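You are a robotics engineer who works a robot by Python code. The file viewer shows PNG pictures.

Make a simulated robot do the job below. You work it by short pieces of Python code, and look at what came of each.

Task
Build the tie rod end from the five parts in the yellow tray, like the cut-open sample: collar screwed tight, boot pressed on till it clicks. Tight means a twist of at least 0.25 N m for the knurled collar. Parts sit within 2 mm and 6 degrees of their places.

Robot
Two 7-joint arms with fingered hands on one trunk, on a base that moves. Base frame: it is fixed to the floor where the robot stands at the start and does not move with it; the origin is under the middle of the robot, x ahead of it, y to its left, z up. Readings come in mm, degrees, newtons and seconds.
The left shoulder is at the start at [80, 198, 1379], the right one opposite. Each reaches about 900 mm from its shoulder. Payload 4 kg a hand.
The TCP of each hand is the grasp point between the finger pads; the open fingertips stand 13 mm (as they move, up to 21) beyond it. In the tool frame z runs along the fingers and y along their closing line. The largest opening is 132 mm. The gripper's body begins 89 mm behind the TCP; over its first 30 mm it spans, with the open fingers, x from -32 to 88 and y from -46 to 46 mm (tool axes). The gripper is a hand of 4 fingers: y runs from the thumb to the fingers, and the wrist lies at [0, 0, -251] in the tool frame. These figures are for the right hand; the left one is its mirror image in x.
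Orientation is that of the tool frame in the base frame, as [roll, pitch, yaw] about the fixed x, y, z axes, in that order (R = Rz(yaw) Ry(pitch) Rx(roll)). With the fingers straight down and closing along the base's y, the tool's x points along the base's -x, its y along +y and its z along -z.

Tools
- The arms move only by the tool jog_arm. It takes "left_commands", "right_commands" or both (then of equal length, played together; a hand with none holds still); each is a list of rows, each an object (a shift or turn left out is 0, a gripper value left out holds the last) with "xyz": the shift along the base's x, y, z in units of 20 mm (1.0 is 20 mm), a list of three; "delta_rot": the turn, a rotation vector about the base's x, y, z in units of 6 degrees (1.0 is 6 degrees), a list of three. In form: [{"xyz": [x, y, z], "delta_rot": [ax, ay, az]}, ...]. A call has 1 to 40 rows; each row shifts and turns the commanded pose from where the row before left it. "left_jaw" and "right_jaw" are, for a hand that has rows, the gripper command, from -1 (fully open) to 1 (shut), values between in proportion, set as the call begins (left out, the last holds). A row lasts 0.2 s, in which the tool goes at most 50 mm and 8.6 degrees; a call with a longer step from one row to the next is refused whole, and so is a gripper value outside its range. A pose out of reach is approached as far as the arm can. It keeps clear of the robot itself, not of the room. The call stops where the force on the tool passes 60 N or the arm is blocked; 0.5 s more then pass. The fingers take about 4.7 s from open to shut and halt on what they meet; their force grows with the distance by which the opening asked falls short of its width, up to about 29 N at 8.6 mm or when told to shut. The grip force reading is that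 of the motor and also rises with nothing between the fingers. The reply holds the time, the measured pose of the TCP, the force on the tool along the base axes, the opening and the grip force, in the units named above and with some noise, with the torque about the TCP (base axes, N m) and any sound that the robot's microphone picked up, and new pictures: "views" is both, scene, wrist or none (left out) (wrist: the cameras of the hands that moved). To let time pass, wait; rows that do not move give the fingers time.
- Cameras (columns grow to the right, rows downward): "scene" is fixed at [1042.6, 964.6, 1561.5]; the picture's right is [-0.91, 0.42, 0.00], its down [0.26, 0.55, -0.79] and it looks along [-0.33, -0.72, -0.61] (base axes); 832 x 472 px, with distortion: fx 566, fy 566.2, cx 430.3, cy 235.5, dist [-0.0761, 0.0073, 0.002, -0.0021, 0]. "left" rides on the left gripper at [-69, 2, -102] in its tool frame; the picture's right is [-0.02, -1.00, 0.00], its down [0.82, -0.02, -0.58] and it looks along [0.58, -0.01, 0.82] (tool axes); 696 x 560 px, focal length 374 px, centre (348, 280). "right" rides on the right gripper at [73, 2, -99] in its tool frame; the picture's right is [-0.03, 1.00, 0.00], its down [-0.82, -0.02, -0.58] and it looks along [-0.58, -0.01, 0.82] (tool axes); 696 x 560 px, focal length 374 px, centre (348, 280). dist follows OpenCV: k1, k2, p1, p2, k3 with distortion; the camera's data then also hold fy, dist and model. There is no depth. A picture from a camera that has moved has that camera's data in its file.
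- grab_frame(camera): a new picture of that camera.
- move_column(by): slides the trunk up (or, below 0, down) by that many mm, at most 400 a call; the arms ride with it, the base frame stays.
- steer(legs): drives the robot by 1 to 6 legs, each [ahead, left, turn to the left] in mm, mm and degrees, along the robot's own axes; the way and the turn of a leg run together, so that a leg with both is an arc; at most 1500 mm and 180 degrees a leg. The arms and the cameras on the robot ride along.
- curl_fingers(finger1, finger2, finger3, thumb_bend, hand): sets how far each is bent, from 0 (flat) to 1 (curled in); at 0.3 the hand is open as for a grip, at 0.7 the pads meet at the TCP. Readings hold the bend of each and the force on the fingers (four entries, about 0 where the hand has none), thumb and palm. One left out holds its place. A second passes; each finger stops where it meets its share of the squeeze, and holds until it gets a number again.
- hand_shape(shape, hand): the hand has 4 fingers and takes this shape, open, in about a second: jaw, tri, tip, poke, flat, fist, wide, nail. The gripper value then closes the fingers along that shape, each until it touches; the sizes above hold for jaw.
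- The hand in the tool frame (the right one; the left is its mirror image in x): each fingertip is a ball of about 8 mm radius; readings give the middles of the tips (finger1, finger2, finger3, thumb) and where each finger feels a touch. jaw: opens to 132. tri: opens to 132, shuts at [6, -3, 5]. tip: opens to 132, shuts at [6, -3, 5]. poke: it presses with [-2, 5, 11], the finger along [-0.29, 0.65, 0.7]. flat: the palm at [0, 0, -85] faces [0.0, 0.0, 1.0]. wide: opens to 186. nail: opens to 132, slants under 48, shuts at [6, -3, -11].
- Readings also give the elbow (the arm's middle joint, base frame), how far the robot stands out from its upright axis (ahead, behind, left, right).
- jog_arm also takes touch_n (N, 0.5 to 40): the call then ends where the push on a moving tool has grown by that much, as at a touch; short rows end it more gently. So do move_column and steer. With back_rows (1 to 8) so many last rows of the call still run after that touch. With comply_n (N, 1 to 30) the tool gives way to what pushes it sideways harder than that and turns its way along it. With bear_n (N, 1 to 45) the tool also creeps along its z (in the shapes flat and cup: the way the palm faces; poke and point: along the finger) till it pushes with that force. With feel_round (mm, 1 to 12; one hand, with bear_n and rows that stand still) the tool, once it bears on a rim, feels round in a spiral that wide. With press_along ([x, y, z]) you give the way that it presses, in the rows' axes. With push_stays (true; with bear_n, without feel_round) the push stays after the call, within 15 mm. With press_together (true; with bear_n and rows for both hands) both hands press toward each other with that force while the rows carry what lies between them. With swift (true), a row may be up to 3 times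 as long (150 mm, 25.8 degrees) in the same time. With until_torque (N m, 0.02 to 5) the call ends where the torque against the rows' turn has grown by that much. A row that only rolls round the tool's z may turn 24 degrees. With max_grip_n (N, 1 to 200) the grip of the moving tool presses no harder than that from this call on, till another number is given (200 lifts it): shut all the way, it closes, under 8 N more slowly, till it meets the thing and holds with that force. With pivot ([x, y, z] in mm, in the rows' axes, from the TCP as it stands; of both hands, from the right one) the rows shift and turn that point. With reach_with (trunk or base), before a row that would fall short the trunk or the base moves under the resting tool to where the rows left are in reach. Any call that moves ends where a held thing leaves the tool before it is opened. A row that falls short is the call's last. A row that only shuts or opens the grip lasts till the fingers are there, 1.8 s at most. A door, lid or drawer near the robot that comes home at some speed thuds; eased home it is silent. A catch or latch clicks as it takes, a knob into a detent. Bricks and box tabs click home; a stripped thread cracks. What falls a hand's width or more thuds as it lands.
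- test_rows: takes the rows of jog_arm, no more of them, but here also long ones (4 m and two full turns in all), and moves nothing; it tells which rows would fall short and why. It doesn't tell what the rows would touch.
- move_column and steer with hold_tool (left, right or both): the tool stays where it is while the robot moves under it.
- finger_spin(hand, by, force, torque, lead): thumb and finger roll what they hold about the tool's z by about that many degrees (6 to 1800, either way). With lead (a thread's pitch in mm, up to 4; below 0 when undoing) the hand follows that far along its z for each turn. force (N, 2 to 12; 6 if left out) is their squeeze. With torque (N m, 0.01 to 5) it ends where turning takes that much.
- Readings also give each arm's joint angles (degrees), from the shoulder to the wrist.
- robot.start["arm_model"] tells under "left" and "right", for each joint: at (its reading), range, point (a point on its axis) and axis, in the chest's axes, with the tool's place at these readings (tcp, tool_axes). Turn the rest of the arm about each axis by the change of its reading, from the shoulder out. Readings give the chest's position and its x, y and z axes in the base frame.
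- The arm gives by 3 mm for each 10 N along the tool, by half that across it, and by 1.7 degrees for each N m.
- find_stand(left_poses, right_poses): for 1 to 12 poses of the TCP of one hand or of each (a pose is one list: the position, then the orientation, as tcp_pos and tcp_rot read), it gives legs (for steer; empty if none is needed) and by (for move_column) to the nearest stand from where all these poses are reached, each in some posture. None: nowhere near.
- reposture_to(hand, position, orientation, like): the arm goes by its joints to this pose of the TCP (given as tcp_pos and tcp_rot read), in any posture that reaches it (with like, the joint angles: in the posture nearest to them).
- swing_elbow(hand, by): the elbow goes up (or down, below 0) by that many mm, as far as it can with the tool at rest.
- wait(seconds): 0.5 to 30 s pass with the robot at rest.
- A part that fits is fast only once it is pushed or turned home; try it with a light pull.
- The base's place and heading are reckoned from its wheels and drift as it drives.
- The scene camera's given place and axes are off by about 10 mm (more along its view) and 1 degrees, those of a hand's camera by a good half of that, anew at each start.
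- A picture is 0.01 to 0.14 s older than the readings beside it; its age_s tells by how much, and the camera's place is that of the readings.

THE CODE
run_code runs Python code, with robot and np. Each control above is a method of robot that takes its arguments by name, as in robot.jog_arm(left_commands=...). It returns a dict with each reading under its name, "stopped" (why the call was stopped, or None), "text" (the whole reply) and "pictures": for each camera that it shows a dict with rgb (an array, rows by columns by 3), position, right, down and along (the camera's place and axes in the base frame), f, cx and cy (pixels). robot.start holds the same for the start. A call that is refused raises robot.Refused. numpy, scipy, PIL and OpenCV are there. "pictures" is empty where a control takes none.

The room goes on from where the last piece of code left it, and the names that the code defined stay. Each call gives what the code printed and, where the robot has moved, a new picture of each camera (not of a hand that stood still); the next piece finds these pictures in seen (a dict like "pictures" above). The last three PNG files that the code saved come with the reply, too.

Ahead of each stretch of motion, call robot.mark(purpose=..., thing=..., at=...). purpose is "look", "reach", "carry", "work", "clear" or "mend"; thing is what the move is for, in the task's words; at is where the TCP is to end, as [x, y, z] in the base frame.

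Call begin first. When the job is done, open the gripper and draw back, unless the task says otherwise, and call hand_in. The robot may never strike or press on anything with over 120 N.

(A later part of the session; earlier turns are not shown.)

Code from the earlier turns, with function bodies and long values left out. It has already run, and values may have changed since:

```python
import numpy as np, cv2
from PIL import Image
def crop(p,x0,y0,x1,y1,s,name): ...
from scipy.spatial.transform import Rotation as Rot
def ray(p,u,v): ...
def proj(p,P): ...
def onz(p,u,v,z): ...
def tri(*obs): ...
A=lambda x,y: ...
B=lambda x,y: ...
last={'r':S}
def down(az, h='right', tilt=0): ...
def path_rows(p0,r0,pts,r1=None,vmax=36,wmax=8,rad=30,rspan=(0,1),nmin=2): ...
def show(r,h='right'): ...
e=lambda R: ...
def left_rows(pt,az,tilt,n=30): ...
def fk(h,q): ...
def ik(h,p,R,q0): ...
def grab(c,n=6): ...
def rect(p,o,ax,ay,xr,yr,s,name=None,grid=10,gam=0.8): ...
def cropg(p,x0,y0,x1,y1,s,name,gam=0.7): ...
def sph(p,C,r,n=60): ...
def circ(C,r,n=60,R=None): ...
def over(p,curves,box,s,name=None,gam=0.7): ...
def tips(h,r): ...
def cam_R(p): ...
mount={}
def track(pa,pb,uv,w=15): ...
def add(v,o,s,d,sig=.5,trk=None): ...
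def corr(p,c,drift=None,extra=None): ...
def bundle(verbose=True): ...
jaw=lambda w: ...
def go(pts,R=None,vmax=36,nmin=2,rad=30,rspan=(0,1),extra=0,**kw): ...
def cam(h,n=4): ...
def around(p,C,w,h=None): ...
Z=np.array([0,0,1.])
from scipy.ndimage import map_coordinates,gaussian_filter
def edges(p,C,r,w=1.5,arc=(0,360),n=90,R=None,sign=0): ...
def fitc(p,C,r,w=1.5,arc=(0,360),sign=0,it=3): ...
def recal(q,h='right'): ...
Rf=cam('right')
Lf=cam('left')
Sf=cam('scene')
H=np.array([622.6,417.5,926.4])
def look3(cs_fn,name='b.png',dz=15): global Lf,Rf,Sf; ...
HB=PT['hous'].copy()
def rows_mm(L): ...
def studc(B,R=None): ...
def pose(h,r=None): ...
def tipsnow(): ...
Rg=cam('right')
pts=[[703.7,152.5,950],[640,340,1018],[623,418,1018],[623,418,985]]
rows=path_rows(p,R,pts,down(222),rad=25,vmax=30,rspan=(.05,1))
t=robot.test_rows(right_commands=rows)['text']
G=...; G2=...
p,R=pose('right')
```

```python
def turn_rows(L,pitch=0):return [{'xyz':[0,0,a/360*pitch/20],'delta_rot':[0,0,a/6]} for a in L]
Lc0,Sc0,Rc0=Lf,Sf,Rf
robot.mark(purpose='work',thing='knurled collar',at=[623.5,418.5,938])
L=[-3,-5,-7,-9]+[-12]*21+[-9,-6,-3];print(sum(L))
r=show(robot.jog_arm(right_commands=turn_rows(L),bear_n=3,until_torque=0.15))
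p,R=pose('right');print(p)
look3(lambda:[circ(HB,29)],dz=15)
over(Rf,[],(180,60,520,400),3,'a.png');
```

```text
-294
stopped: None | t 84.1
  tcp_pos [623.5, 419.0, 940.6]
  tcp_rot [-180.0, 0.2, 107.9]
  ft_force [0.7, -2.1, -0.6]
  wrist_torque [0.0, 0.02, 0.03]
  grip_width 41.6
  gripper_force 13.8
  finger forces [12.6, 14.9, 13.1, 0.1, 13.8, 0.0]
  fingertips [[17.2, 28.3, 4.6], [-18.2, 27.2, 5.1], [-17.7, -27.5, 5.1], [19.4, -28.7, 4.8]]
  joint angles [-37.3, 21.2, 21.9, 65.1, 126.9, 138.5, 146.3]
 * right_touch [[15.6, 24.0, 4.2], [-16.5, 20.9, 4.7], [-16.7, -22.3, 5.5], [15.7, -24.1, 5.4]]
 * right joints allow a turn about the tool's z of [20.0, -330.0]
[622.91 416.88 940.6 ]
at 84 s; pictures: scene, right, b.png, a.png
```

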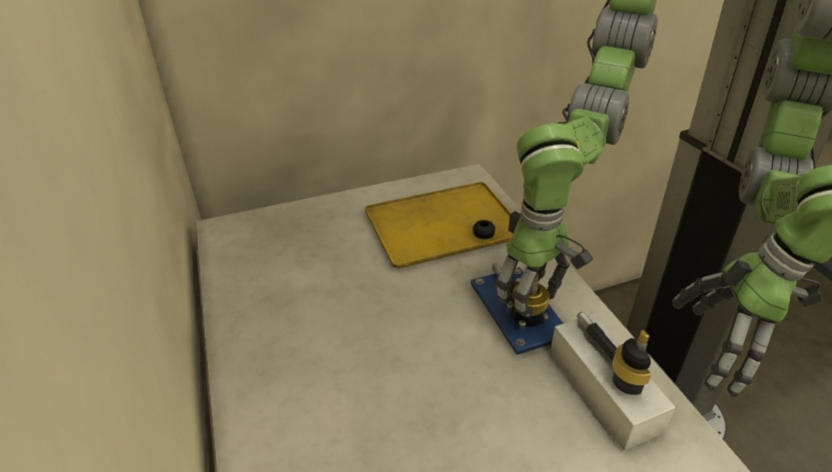

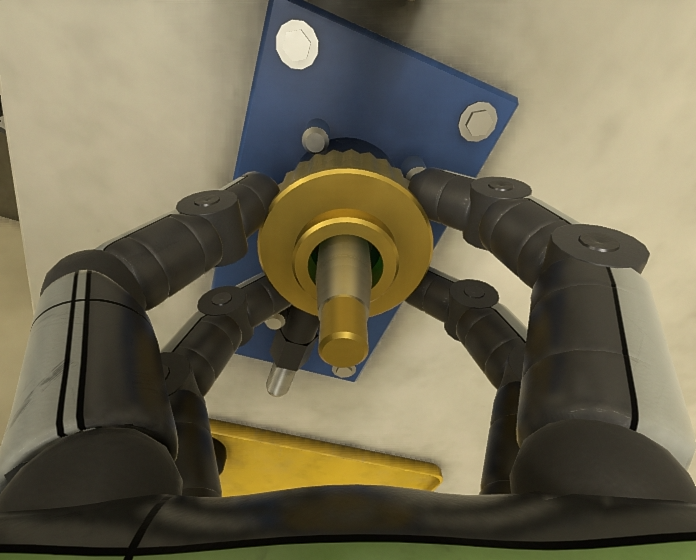

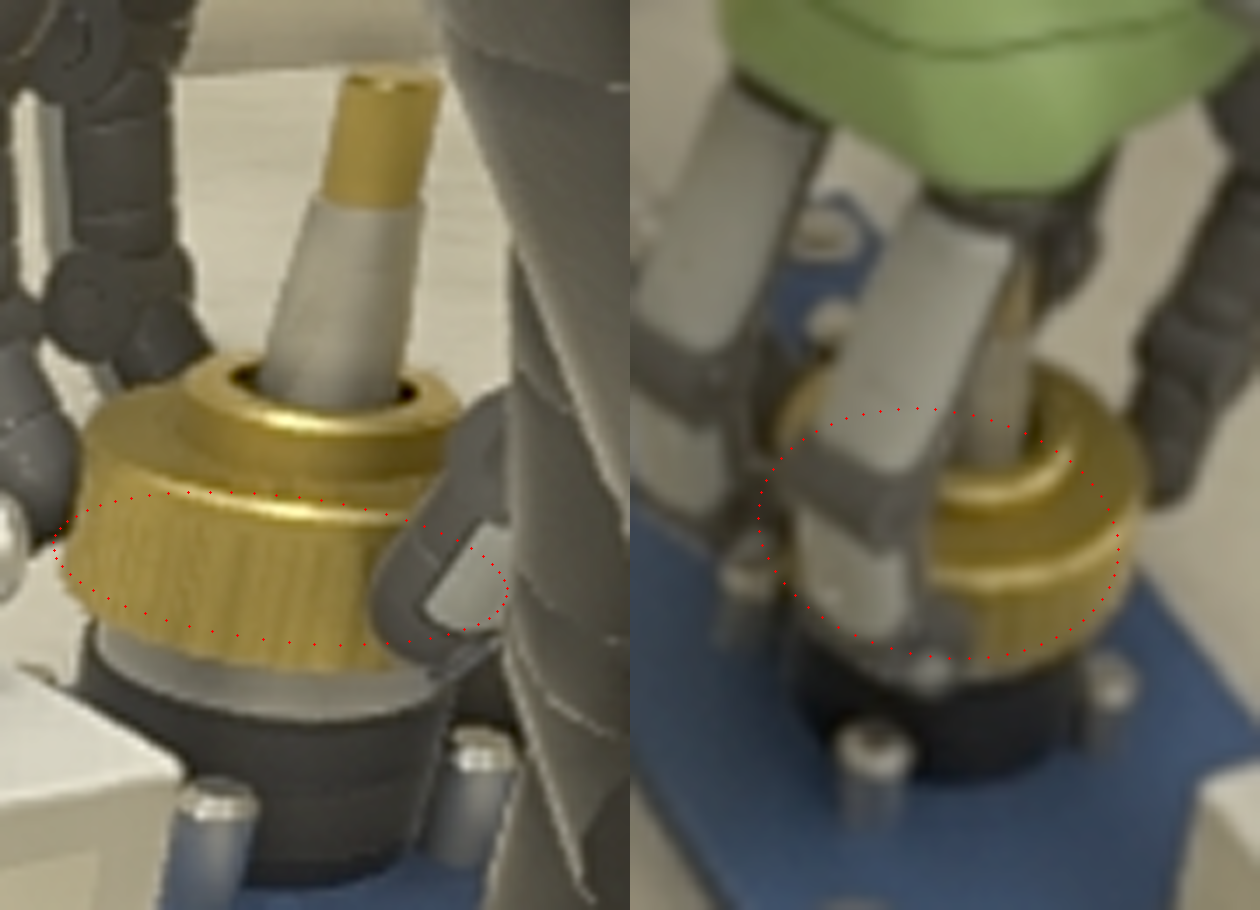

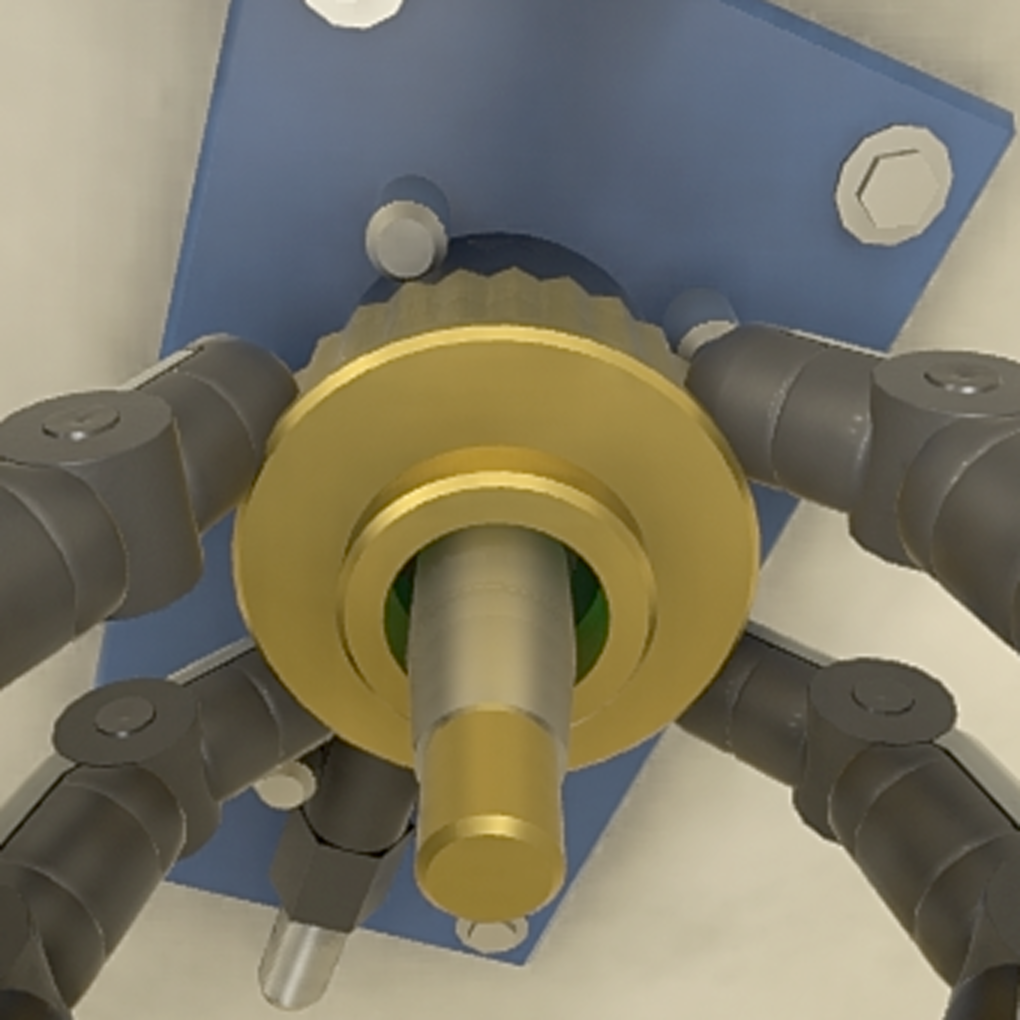

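```python
def side(p,C,name=None,s=9):
    # the picture laid on the near half of cylinders about the axis: height profile at given radii
    d=p['position']-C;d[2]=0;d/=np.linalg.norm(d);out={}
    im=p['rgb'].astype(float)
    for nm,rr,z0,z1 in(('step',6.3,76,88),('neck',16.8,52,62),('top',28.6,45,55),('bot',29,26,36),('shoulder',22.5,20,28)):
        zs=np.arange(z0,z1,.1);acc=0
        for a in np.radians(np.linspace(-25,25,15)):
            dd=Rot.from_rotvec([0,0,a]).apply(d);uv=proj(p,C+rr*dd+(zs[:,None]-35.5)*Z)
            acc=acc+np.stack([map_coordinates(im[...,k],[uv[:,1]-.5,uv[:,0]-.5],order=3) for k in range(3)],1)
        if nm in('neck','top'):g=acc.sum(1)
        elif nm=='shoulder':g=np.gradient(acc.sum(1))
        else:g=np.gradient(acc[:,0]-acc[:,2])
        out[nm]=round(float(zs[g.argmax()]),1)
    return out
print(side(Lc0,HB));print(side(Lf,HB))
for q in(Rc0,Rf):
    R_=Rot.from_matrix(cam_R(q['raw']))*mount['right'][1].inv();p_=q['raw']['position']-R_.apply(mount['right'][0])
    print(p_,[ (proj(q,p_+R_.apply([.4,0,-h]))[0]-[180,60])*3 for h in(44,46,48,50)])
```

```text
{'step': 81.5, 'neck': 59.9, 'top': 52.9, 'bot': 33.6, 'shoulder': 23.4}
{'step': 81.5, 'neck': 58.6, 'top': 51.5, 'bot': 32.0, 'shoulder': 23.1}
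[624.96 419.11 940.04] [array([504.16, 856.55]), array([504.48, 874.57]), array([504.81, 893.27]), array([505.15, 912.68])]
[622.91 416.88 940.6 ] [array([504.16, 856.55]), array([504.48, 874.57]), array([504.81, 893.27]), array([505.15, 912.68])]
at 84 s; pictures: none, as the robot has not moved
```

```python
def prof(total,vmax,ramp=3):
    n=int(np.ceil(abs(total)/vmax))+ramp
    k=np.arange(n)+.5;w=np.minimum(1,np.minimum(k,n-k)/ramp);return (total*w/w.sum()).tolist()
def brief(r):
    last['r']=r;print(r['stopped'],r['clock'],[r['right_'+k] for k in('tcp_pos','tcp_rot','ft_force','wrist_torque','grip_width','finger forces')],r.get("right joints allow a turn about the tool's z of"),[l for l in r['text'].split('\n') if 'sound' in l or 'hear' in l]);return r
def rewind(a,grip=10):
    r=brief(robot.jog_arm(right_commands=turn_rows([0]+prof(a,22,2)),right_jaw=jaw(62)))
    assert r['stopped'] is None
    r=brief(robot.jog_arm(right_commands=turn_rows([0,0]),right_jaw=1,max_grip_n=grip))
    return r
robot.mark(purpose='work',thing='knurled collar',at=[623.5,418.5,938])
r=rewind(314)
if np.linalg.norm(r['right_ft_force'])<8 and r['right_grip_width']<48:
    r=brief(robot.jog_arm(right_commands=turn_rows(prof(-322,15)),bear_n=2,until_torque=0.15))
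look3(lambda:[],dz=15);print(side(Lf,HB))
```

```text
None 89.0 [[623.8, 418.8, 939.0], [-179.9, 0.2, 61.6], [0.0, 0.7, -0.1], [0.02, -0.04, 0.01], 62.0, [0.0, 0.1, 0.0, 0.0, 0.0, 0.0]] [340.0, -20.0] []
None 90.5 [[622.5, 419.3, 938.4], [-179.9, 0.3, 61.6], [-1.3, -0.1, 0.7], [0.01, -0.01, -0.01], 41.4, [7.9, 8.0, 8.8, 0.0, 9.0, 0.1]] [340.0, -20.0] []
None 95.9 [[624.0, 417.7, 938.1], [-179.8, 0.2, 99.4], [2.0, -0.2, 1.0], [-0.01, -0.02, 0.06], 42.6, [9.9, 8.0, 9.4, 0.1, 7.8, 0.1]] [20.0, -340.0] []
{'step': 81.9, 'neck': 57.7, 'top': 50.7, 'bot': 31.2, 'shoulder': 23.9}
at 96 s; pictures: scene, right, b.png
```

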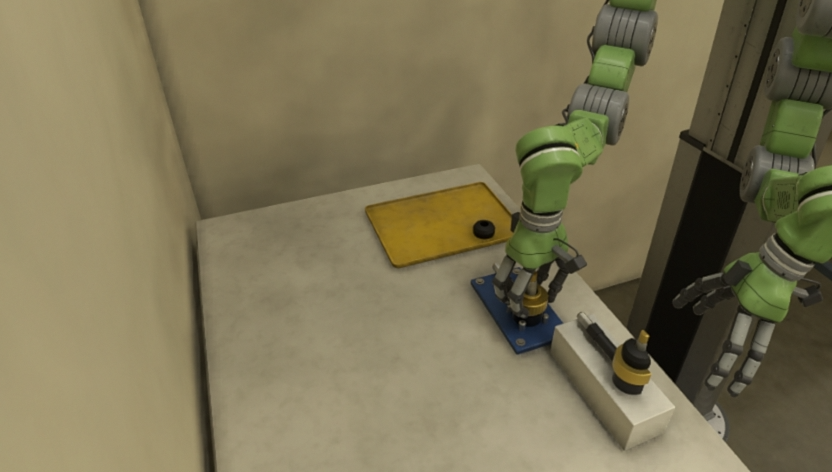

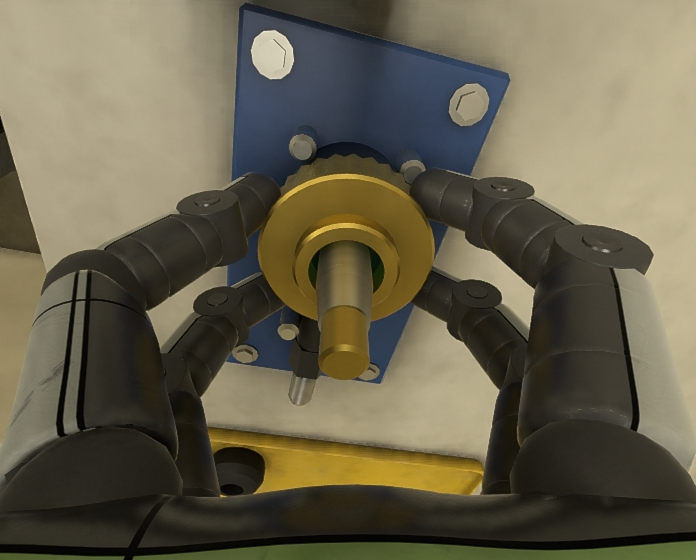

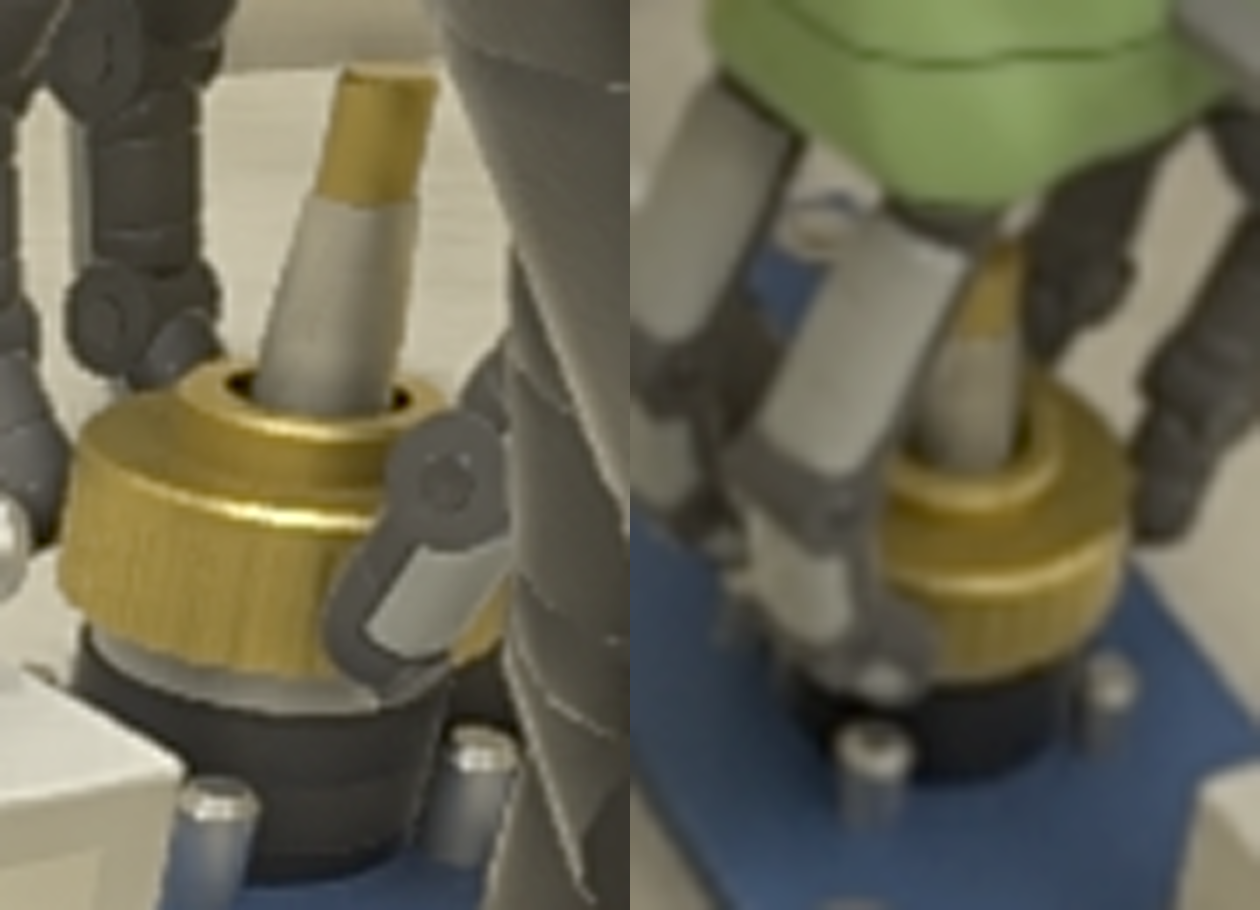

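```python
def rewind(a,grip=10,dz=1.5):
    r=brief(robot.jog_arm(right_commands=turn_rows([0]+prof(a,22,2),dz*360/a),right_jaw=jaw(62)))
    assert r['stopped'] is None
    r=brief(robot.jog_arm(right_commands=turn_rows([0,0]),right_jaw=1,max_grip_n=grip))
    return r
robot.mark(purpose='work',thing='knurled collar',at=[623.5,418.5,937])
r=rewind(324)
if np.linalg.norm(r['right_ft_force'])<8 and r['right_grip_width']<48:
    r=brief(robot.jog_arm(right_commands=turn_rows(prof(-324,15)),bear_n=2,until_torque=0.15))
look3(lambda:[],dz=15);print(side(Lf,HB))
```

```text
None 100.9 [[624.0, 417.0, 939.1], [180.0, 0.1, 63.9], [0.4, -0.4, 0.2], [-0.01, -0.02, -0.02], 61.9, [0.0, 0.1, 0.1, 0.0, 0.1, 0.1]] [340.0, -20.0] []
None 102.6 [[624.0, 417.2, 938.9], [-180.0, 0.3, 63.6], [1.2, -0.3, -0.8], [0.06, 0.01, -0.04], 41.1, [8.8, 7.9, 8.3, 0.1, 7.6, 0.1]] [340.0, -20.0] []
None 108.0 [[624.6, 418.7, 937.4], [-179.9, 0.3, 99.4], [0.1, 0.4, 3.0], [0.05, -0.01, 0.03], 41.2, [10.4, 8.3, 9.3, 0.0, 7.8, 0.1]] [20.0, -340.0] []
{'step': 81.9, 'neck': 56.6, 'top': 49.4, 'bot': 30.0, 'shoulder': 23.9}
at 108 s; pictures: scene, b.png
```

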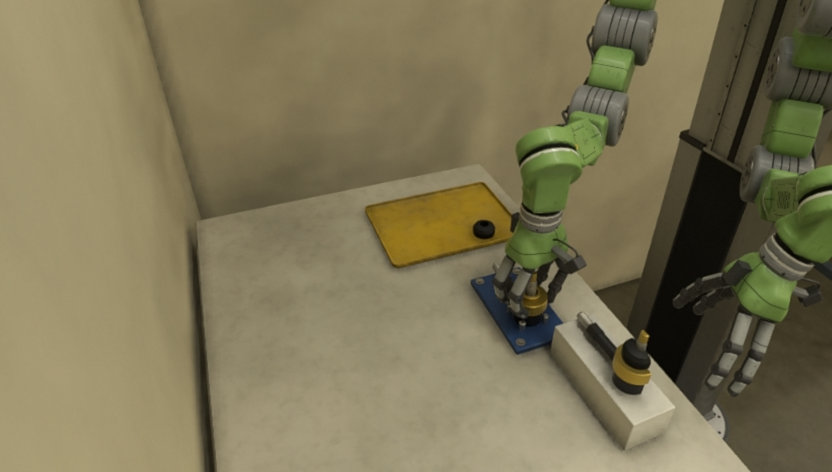

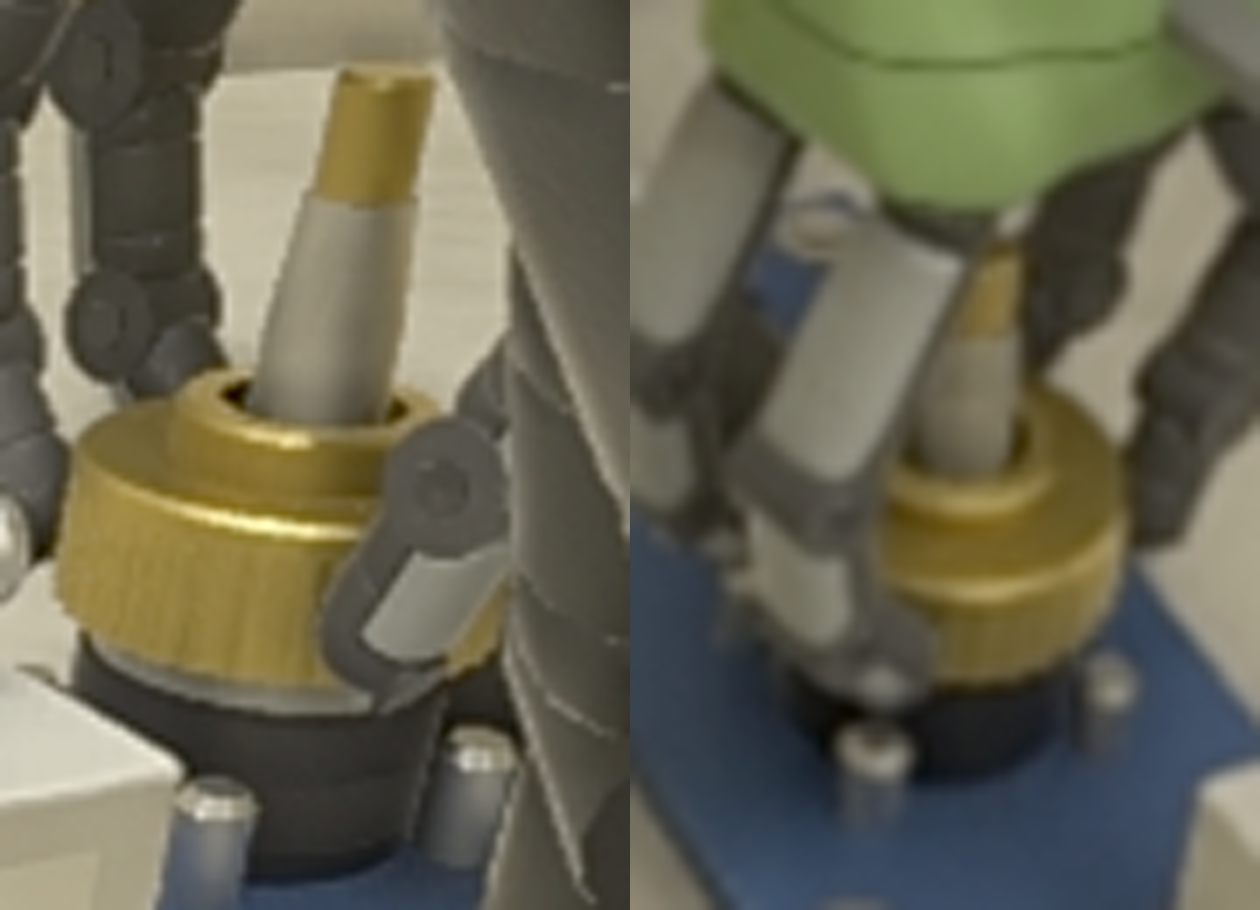

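```python
robot.mark(purpose='work',thing='knurled collar',at=[623.5,418.5,936])
r=rewind(324,grip=8,dz=1)
L=[-4,-9]+[-15]*10+[-12,-9]+[-7]*19+[-5,-2];print(sum(L),len(L))
if np.linalg.norm(r['right_ft_force'])<8 and r['right_grip_width']<48:
    r=brief(robot.jog_arm(right_commands=turn_rows(L),bear_n=2,until_torque=0.15))
look3(lambda:[],dz=15);print(side(Lf,HB))
```

```text
None 113.1 [[623.4, 417.9, 935.6], [-180.0, -0.1, 63.8], [-0.1, 0.7, 0.2], [0.0, -0.01, -0.01], 61.7, [0.0, 0.0, 0.1, 0.0, 0.1, 0.1]] [340.0, -20.0] []
None 114.7 [[623.1, 417.9, 935.2], [-179.9, -0.1, 63.7], [-0.3, 0.7, -0.3], [0.04, 0.04, 0.02], 41.5, [6.9, 5.7, 6.3, 0.0, 6.6, 0.1]] [340.0, -20.0] []
-324 35
None 122.2 [[623.5, 417.4, 934.3], [-179.7, 0.2, 99.6], [1.7, -0.6, 0.0], [0.04, -0.09, 0.07], 42.5, [7.2, 7.7, 6.8, 0.0, 7.6, 0.0]] [20.0, -340.0] []
{'step': 81.9, 'neck': 55.2, 'top': 48.2, 'bot': 28.8, 'shoulder': 24.1}
at 122 s; pictures: scene, b.png
```

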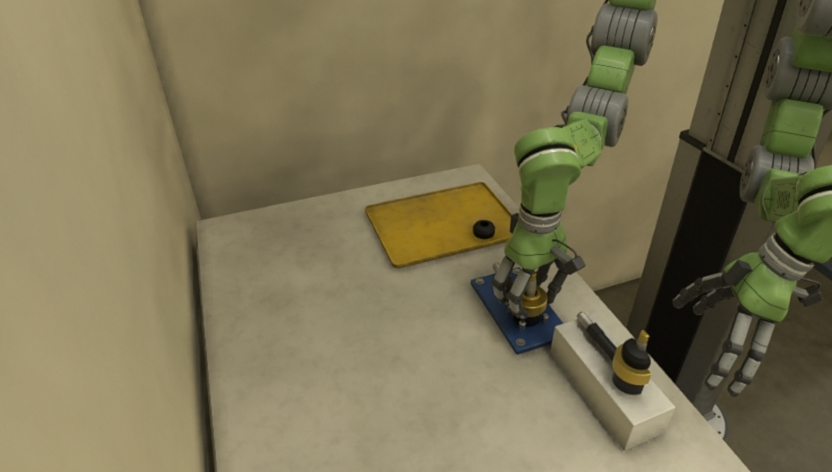

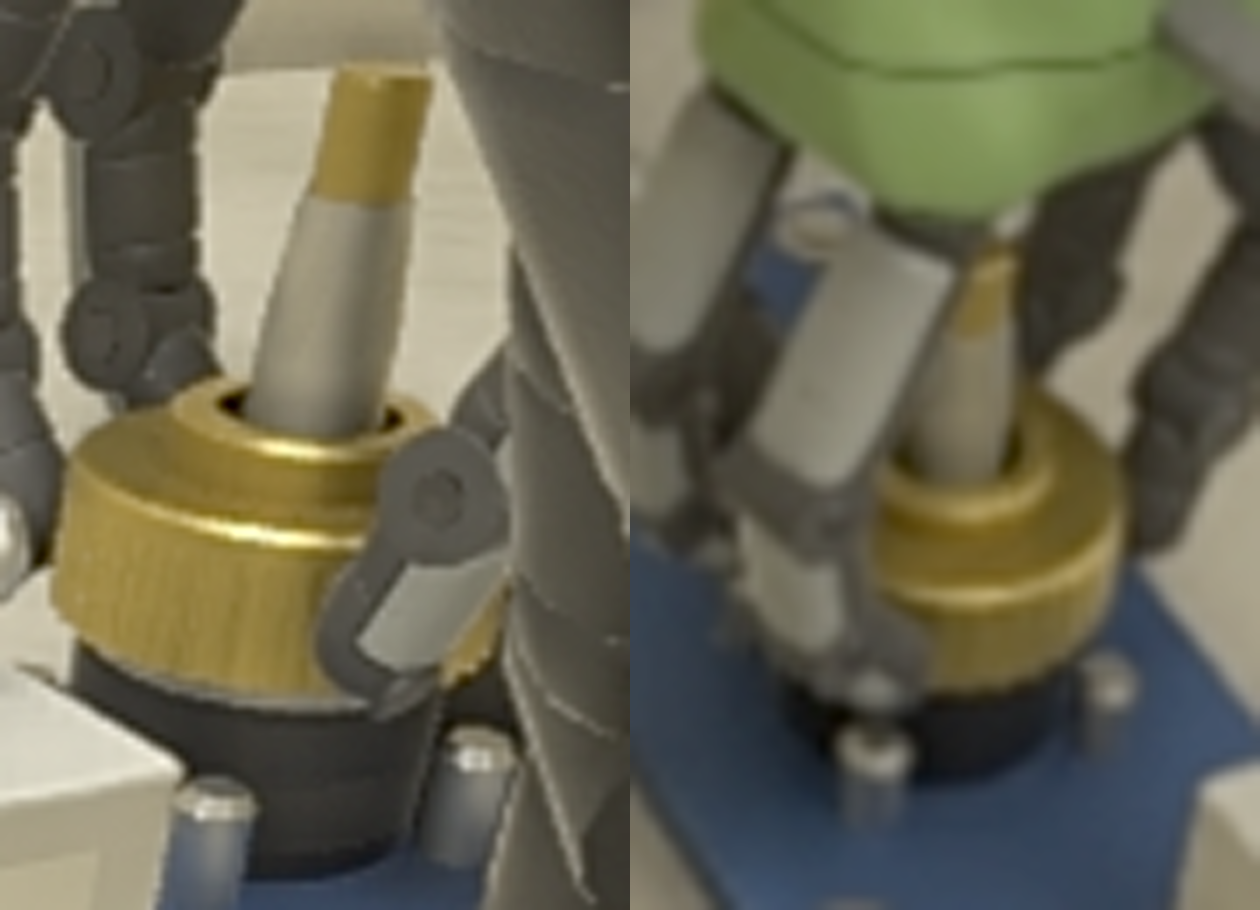

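```python
robot.mark(purpose='work',thing='knurled collar',at=[623.5,418.5,935])
r=rewind(320,grip=10,dz=3)
L=[-3]+[-6]*39
if np.linalg.norm(r['right_ft_force'])<8 and r['right_grip_width']<48:
    r=brief(robot.jog_arm(right_commands=turn_rows(L),bear_n=2,until_torque=0.15))
look3(lambda:[],dz=15);print(side(Lf,HB));print(r['text'][-600:])
```

```text
None 127.1 [[623.1, 417.8, 937.3], [-179.8, 0.2, 59.8], [-0.5, -0.4, 0.2], [-0.05, 0.01, -0.01], 61.3, [0.1, 0.0, 0.0, 0.1, 0.1, 0.0]] [340.0, -20.0] []
None 128.7 [[623.6, 417.5, 936.9], [-179.8, 0.3, 59.6], [-0.1, 0.1, -0.1], [0.02, 0.0, 0.04], 42.9, [8.6, 8.4, 7.4, 0.0, 7.8, 0.0]] [340.0, -20.0] []
stopped in row 36 (right hand): the torque grew by the amount asked; the commanded pose is now the measured one 136.5 [[623.9, 417.6, 935.1], [-179.9, 0.0, -146.4], [0.8, -1.1, -0.2], [0.0, -0.02, 0.04], 43.3, [8.5, 8.9, 9.3, 0.0, 9.8, 0.0]] [130.0, -230.0] []
{'step': 82.1, 'neck': 54.4, 'top': 47.3, 'bot': 27.9, 'shoulder': 24.1}
23.9, 4.7], [-15.2, 24.2, 5.2], [-14.5, -23.8, 5.3], [15.3, -24.0, 4.8]]
right_joint angles: [-37.2, 20.2, 23.7, 62.4, 129.5, 134.9, 43.3]
right_elbow: [377.9, 233.9, 1136.2]
right joints allow a turn about the tool's z of: [130.0, -230.0]
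trunk travel left (down, up): [-800.0, 40.0]
robot x, y, heading: [142.7, 311.1, 0.1]
stands out: [543.0, 275.0, 427.0, 291.0]
chest position: [142.3, 312.5, 1390.1]
chest axes: [[1.0, -0.0016, -0.0018], [0.0015, 1.0, -0.001], [0.0018, 0.001, 1.0]]
stopped in row 36 (right hand): the torque grew by the amount asked; the commanded pose is now the measured one
at 136 s; pictures: scene, right, b.png
```

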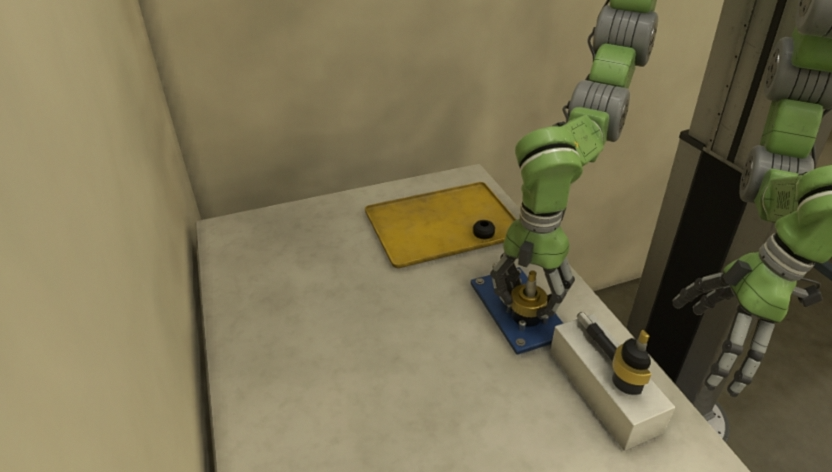

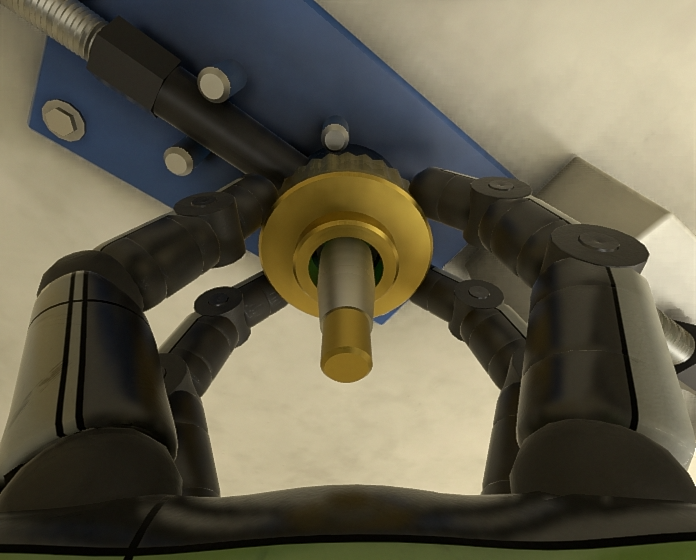

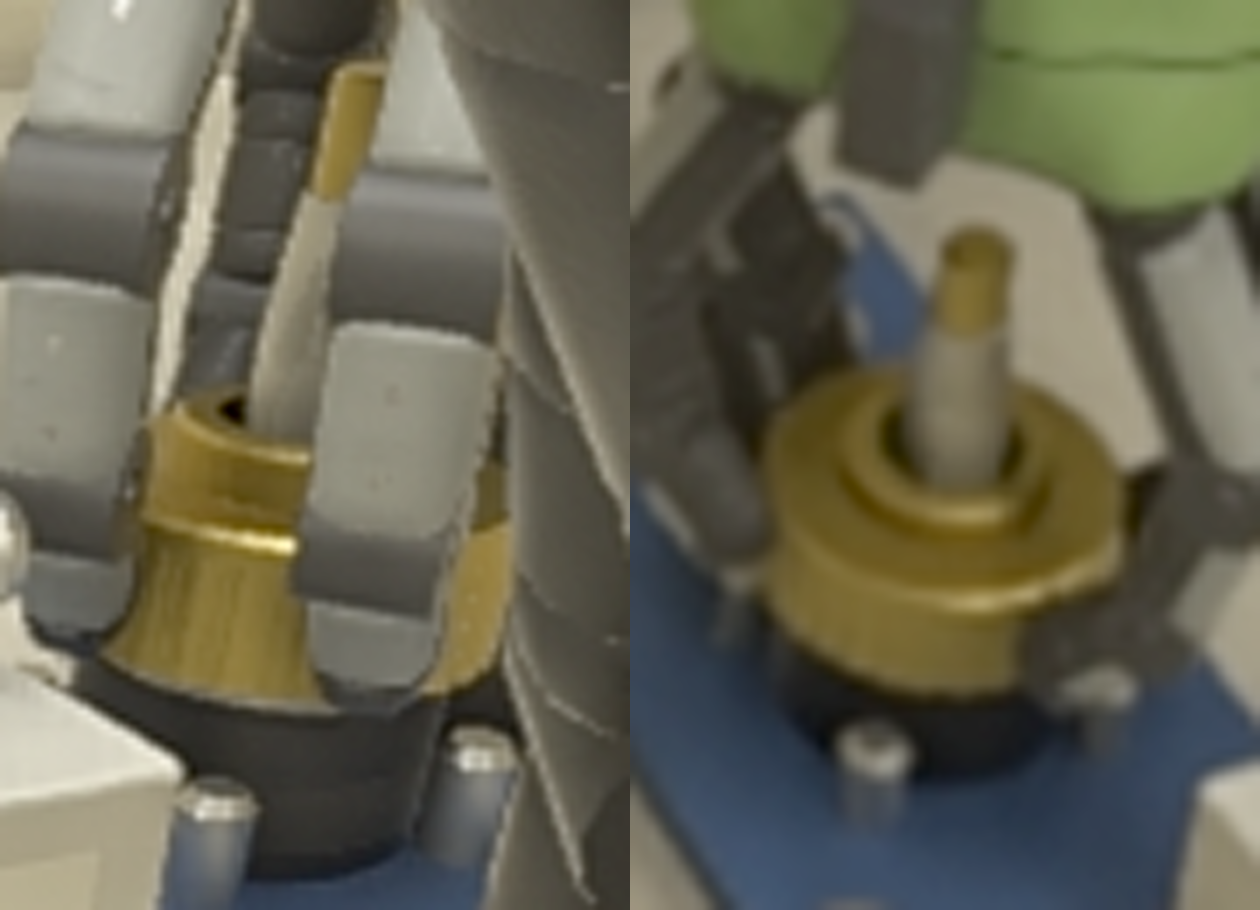

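```python
robot.mark(purpose='work',thing='knurled collar',at=[623.9,417.6,935])
Rt0=Rf
for i in range(6):
    r=brief(robot.jog_arm(right_commands=turn_rows([-1,-1,-1,0,0]),until_torque=0.5,max_grip_n=14))
    if r['stopped'] or r['right_wrist_torque'][2]>0.36:break
Rf=cam('right')
Image.fromarray(np.hstack([over(Rt0,[],(130,40,460,390),2),over(Rf,[],(130,40,460,390),2)])).save('a.png')
```

```text
None 137.5 [[625.8, 418.4, 935.1], [-179.9, 0.1, -148.8], [3.9, -0.1, -0.1], [0.0, -0.03, 0.26], 43.0, [13.1, 11.9, 14.1, 0.0, 12.3, 0.0]] [130.0, -230.0] []
None 138.6 [[625.9, 418.6, 935.1], [-179.7, 0.1, -151.9], [2.3, -0.9, 1.0], [0.01, 0.02, 0.26], 43.0, [13.5, 11.7, 14.9, 0.0, 12.4, 0.1]] [120.0, -230.0] []
None 140.0 [[625.8, 418.6, 935.1], [-179.7, 0.0, -154.7], [4.4, 0.1, -0.3], [0.03, -0.06, 0.43], 43.0, [13.9, 11.4, 16.6, 0.0, 11.8, 0.0]] [120.0, -230.0] []
at 140 s; pictures: scene, right, a.png
```

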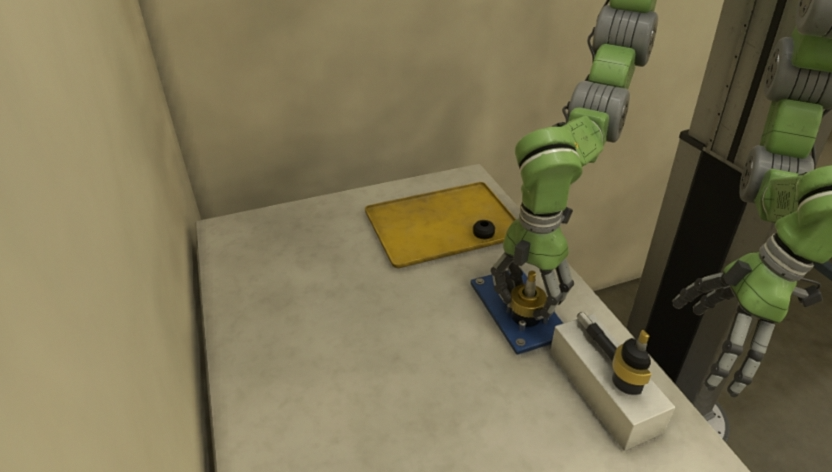

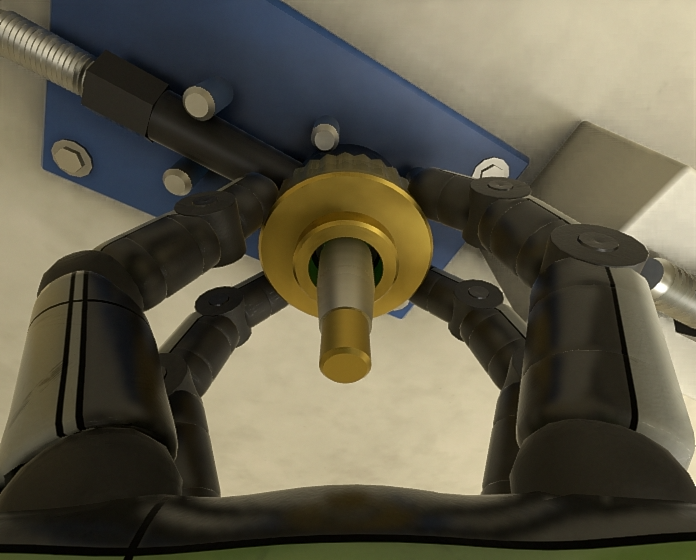

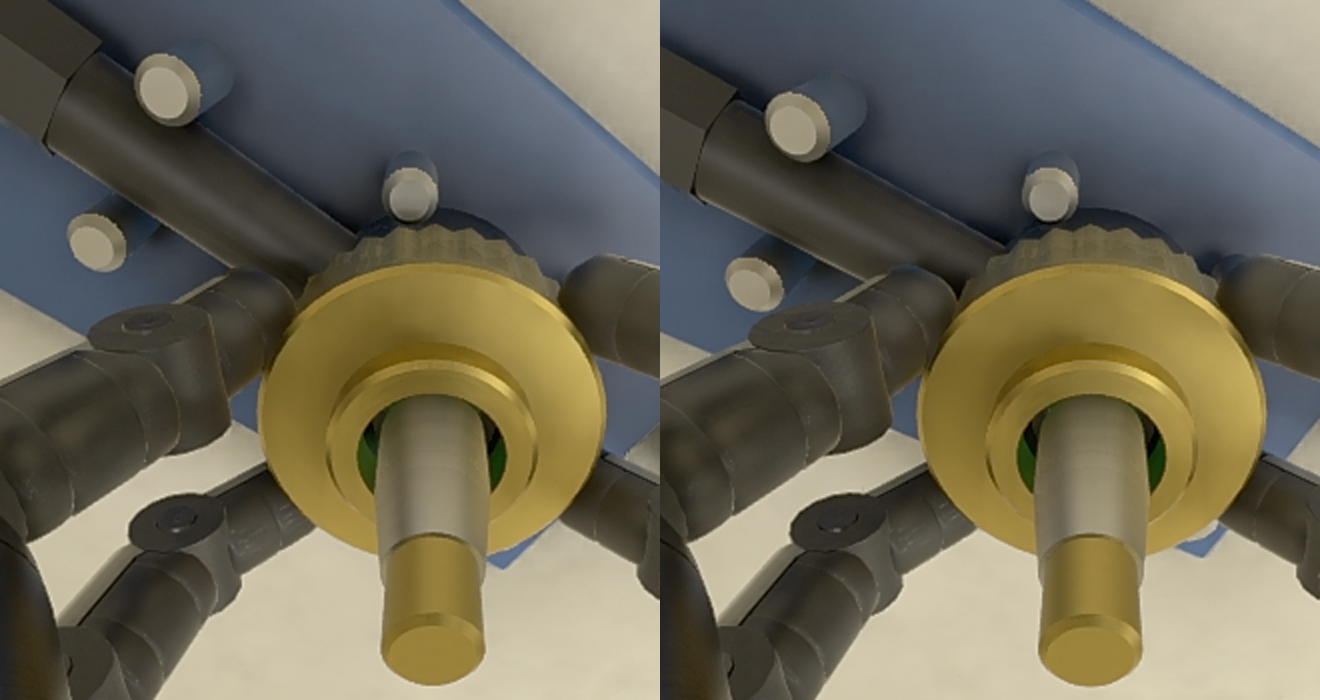

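```python
for i in range(2):r=brief(robot.wait(seconds=0.5))
print(r['right_touch'])
```

```text
None 140.5 [[625.8, 418.6, 935.1], [-179.7, 0.1, -154.7], [4.7, 0.7, 0.2], [0.0, 0.0, 0.39], 43.0, [14.1, 11.4, 16.6, 0.1, 11.7, 0.0]] None []
None 141.0 [[625.8, 418.6, 935.1], [-179.7, 0.1, -154.7], [4.3, 1.0, 0.0], [0.0, -0.04, 0.42], 43.0, [14.1, 11.5, 16.6, 0.0, 11.7, 0.0]] None []
[[14.7, 24.5, 5.4], [-15.6, 24.4, 5.7], [-15.2, -24.0, 4.4], [14.0, -25.1, 3.4]]
at 141 s; pictures: scene
```

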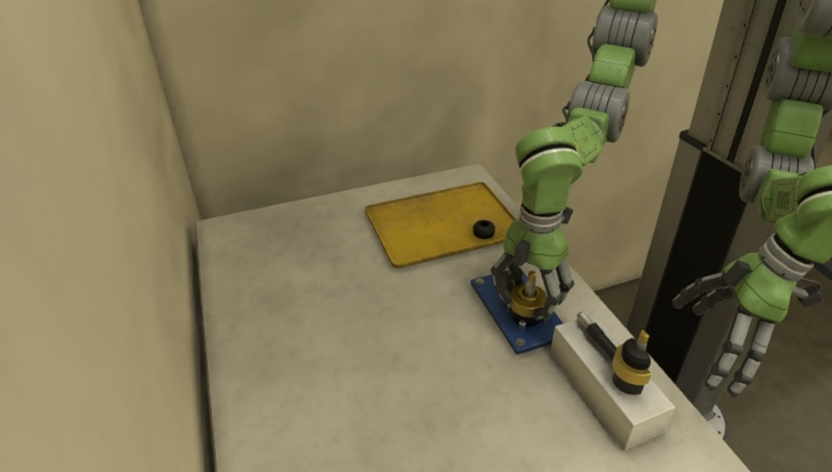

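```python
robot.mark(purpose='clear',thing='knurled collar',at=[624.5,418,937])
r=brief(robot.jog_arm(right_commands=rows_mm([[0,0,0]]),right_jaw=jaw(58)))
robot.mark(purpose='reach',thing='boot',at=[570,177.2,900])
r=go([[624,418,1016],[605,335,1016],[570,177.2,965],[570,177.2,922]],down(25),rad=25)
Rg=cam('right');p,R=pose('right');print(p)
G=fitc(Rg,[570,177.2,905.5],9,w=2);print(G,G[0]-p)
over(Rg,[circ(G[0],G[1]),circ(G[0]-10*Z,22.5),circ(G[0]-3.7*Z,19)],(200,100,500,330),4,'a.png',gam=.5);
look3(lambda:[],dz=15);print(side(Lf,HB));Lpre,Spre=Lf,Sf
```

```text
None 142.7 [[625.4, 418.4, 935.3], [-179.7, -0.1, -154.7], [-0.1, -0.7, -0.3], [-0.01, -0.03, -0.02], 58.1, [0.0, 0.0, 0.1, 0.0, 0.0, 0.0]] [120.0, -230.0] []
stopped: None | t 146.4
  tcp_pos [569.7, 178.5, 920.7]
  tcp_rot [179.6, 0.3, -155.7]
  ft_force [0.0, 1.1, -0.4]
  wrist_torque [0.01, 0.0, -0.01]
  grip_width 58.4
  gripper_force 0.1
  finger forces [0.1, 0.1, 0.0, 0.0, 0.0, 0.0]
  fingertips [[17.4, 37.6, 4.9], [-18.3, 36.9, 4.8], [-18.3, -37.0, 5.1], [19.0, -36.8, 5.3]]
  joint angles [-10.0, -17.4, 44.1, 85.8, 121.1, 147.2, 16.4]
 * right joints allow a turn about the tool's z of [170.0, -210.0]
[568.9  177.14 920.46]
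(array([569.31, 177.02, 905.5 ]), np.float64(8.86), 0.05, 90) [  0.41  -0.13 -14.96]
{'step': 81.5, 'neck': 53.8, 'top': 46.7, 'bot': 27.4, 'shoulder': 23.5}
at 146 s; pictures: scene, right, a.png, b.png
```

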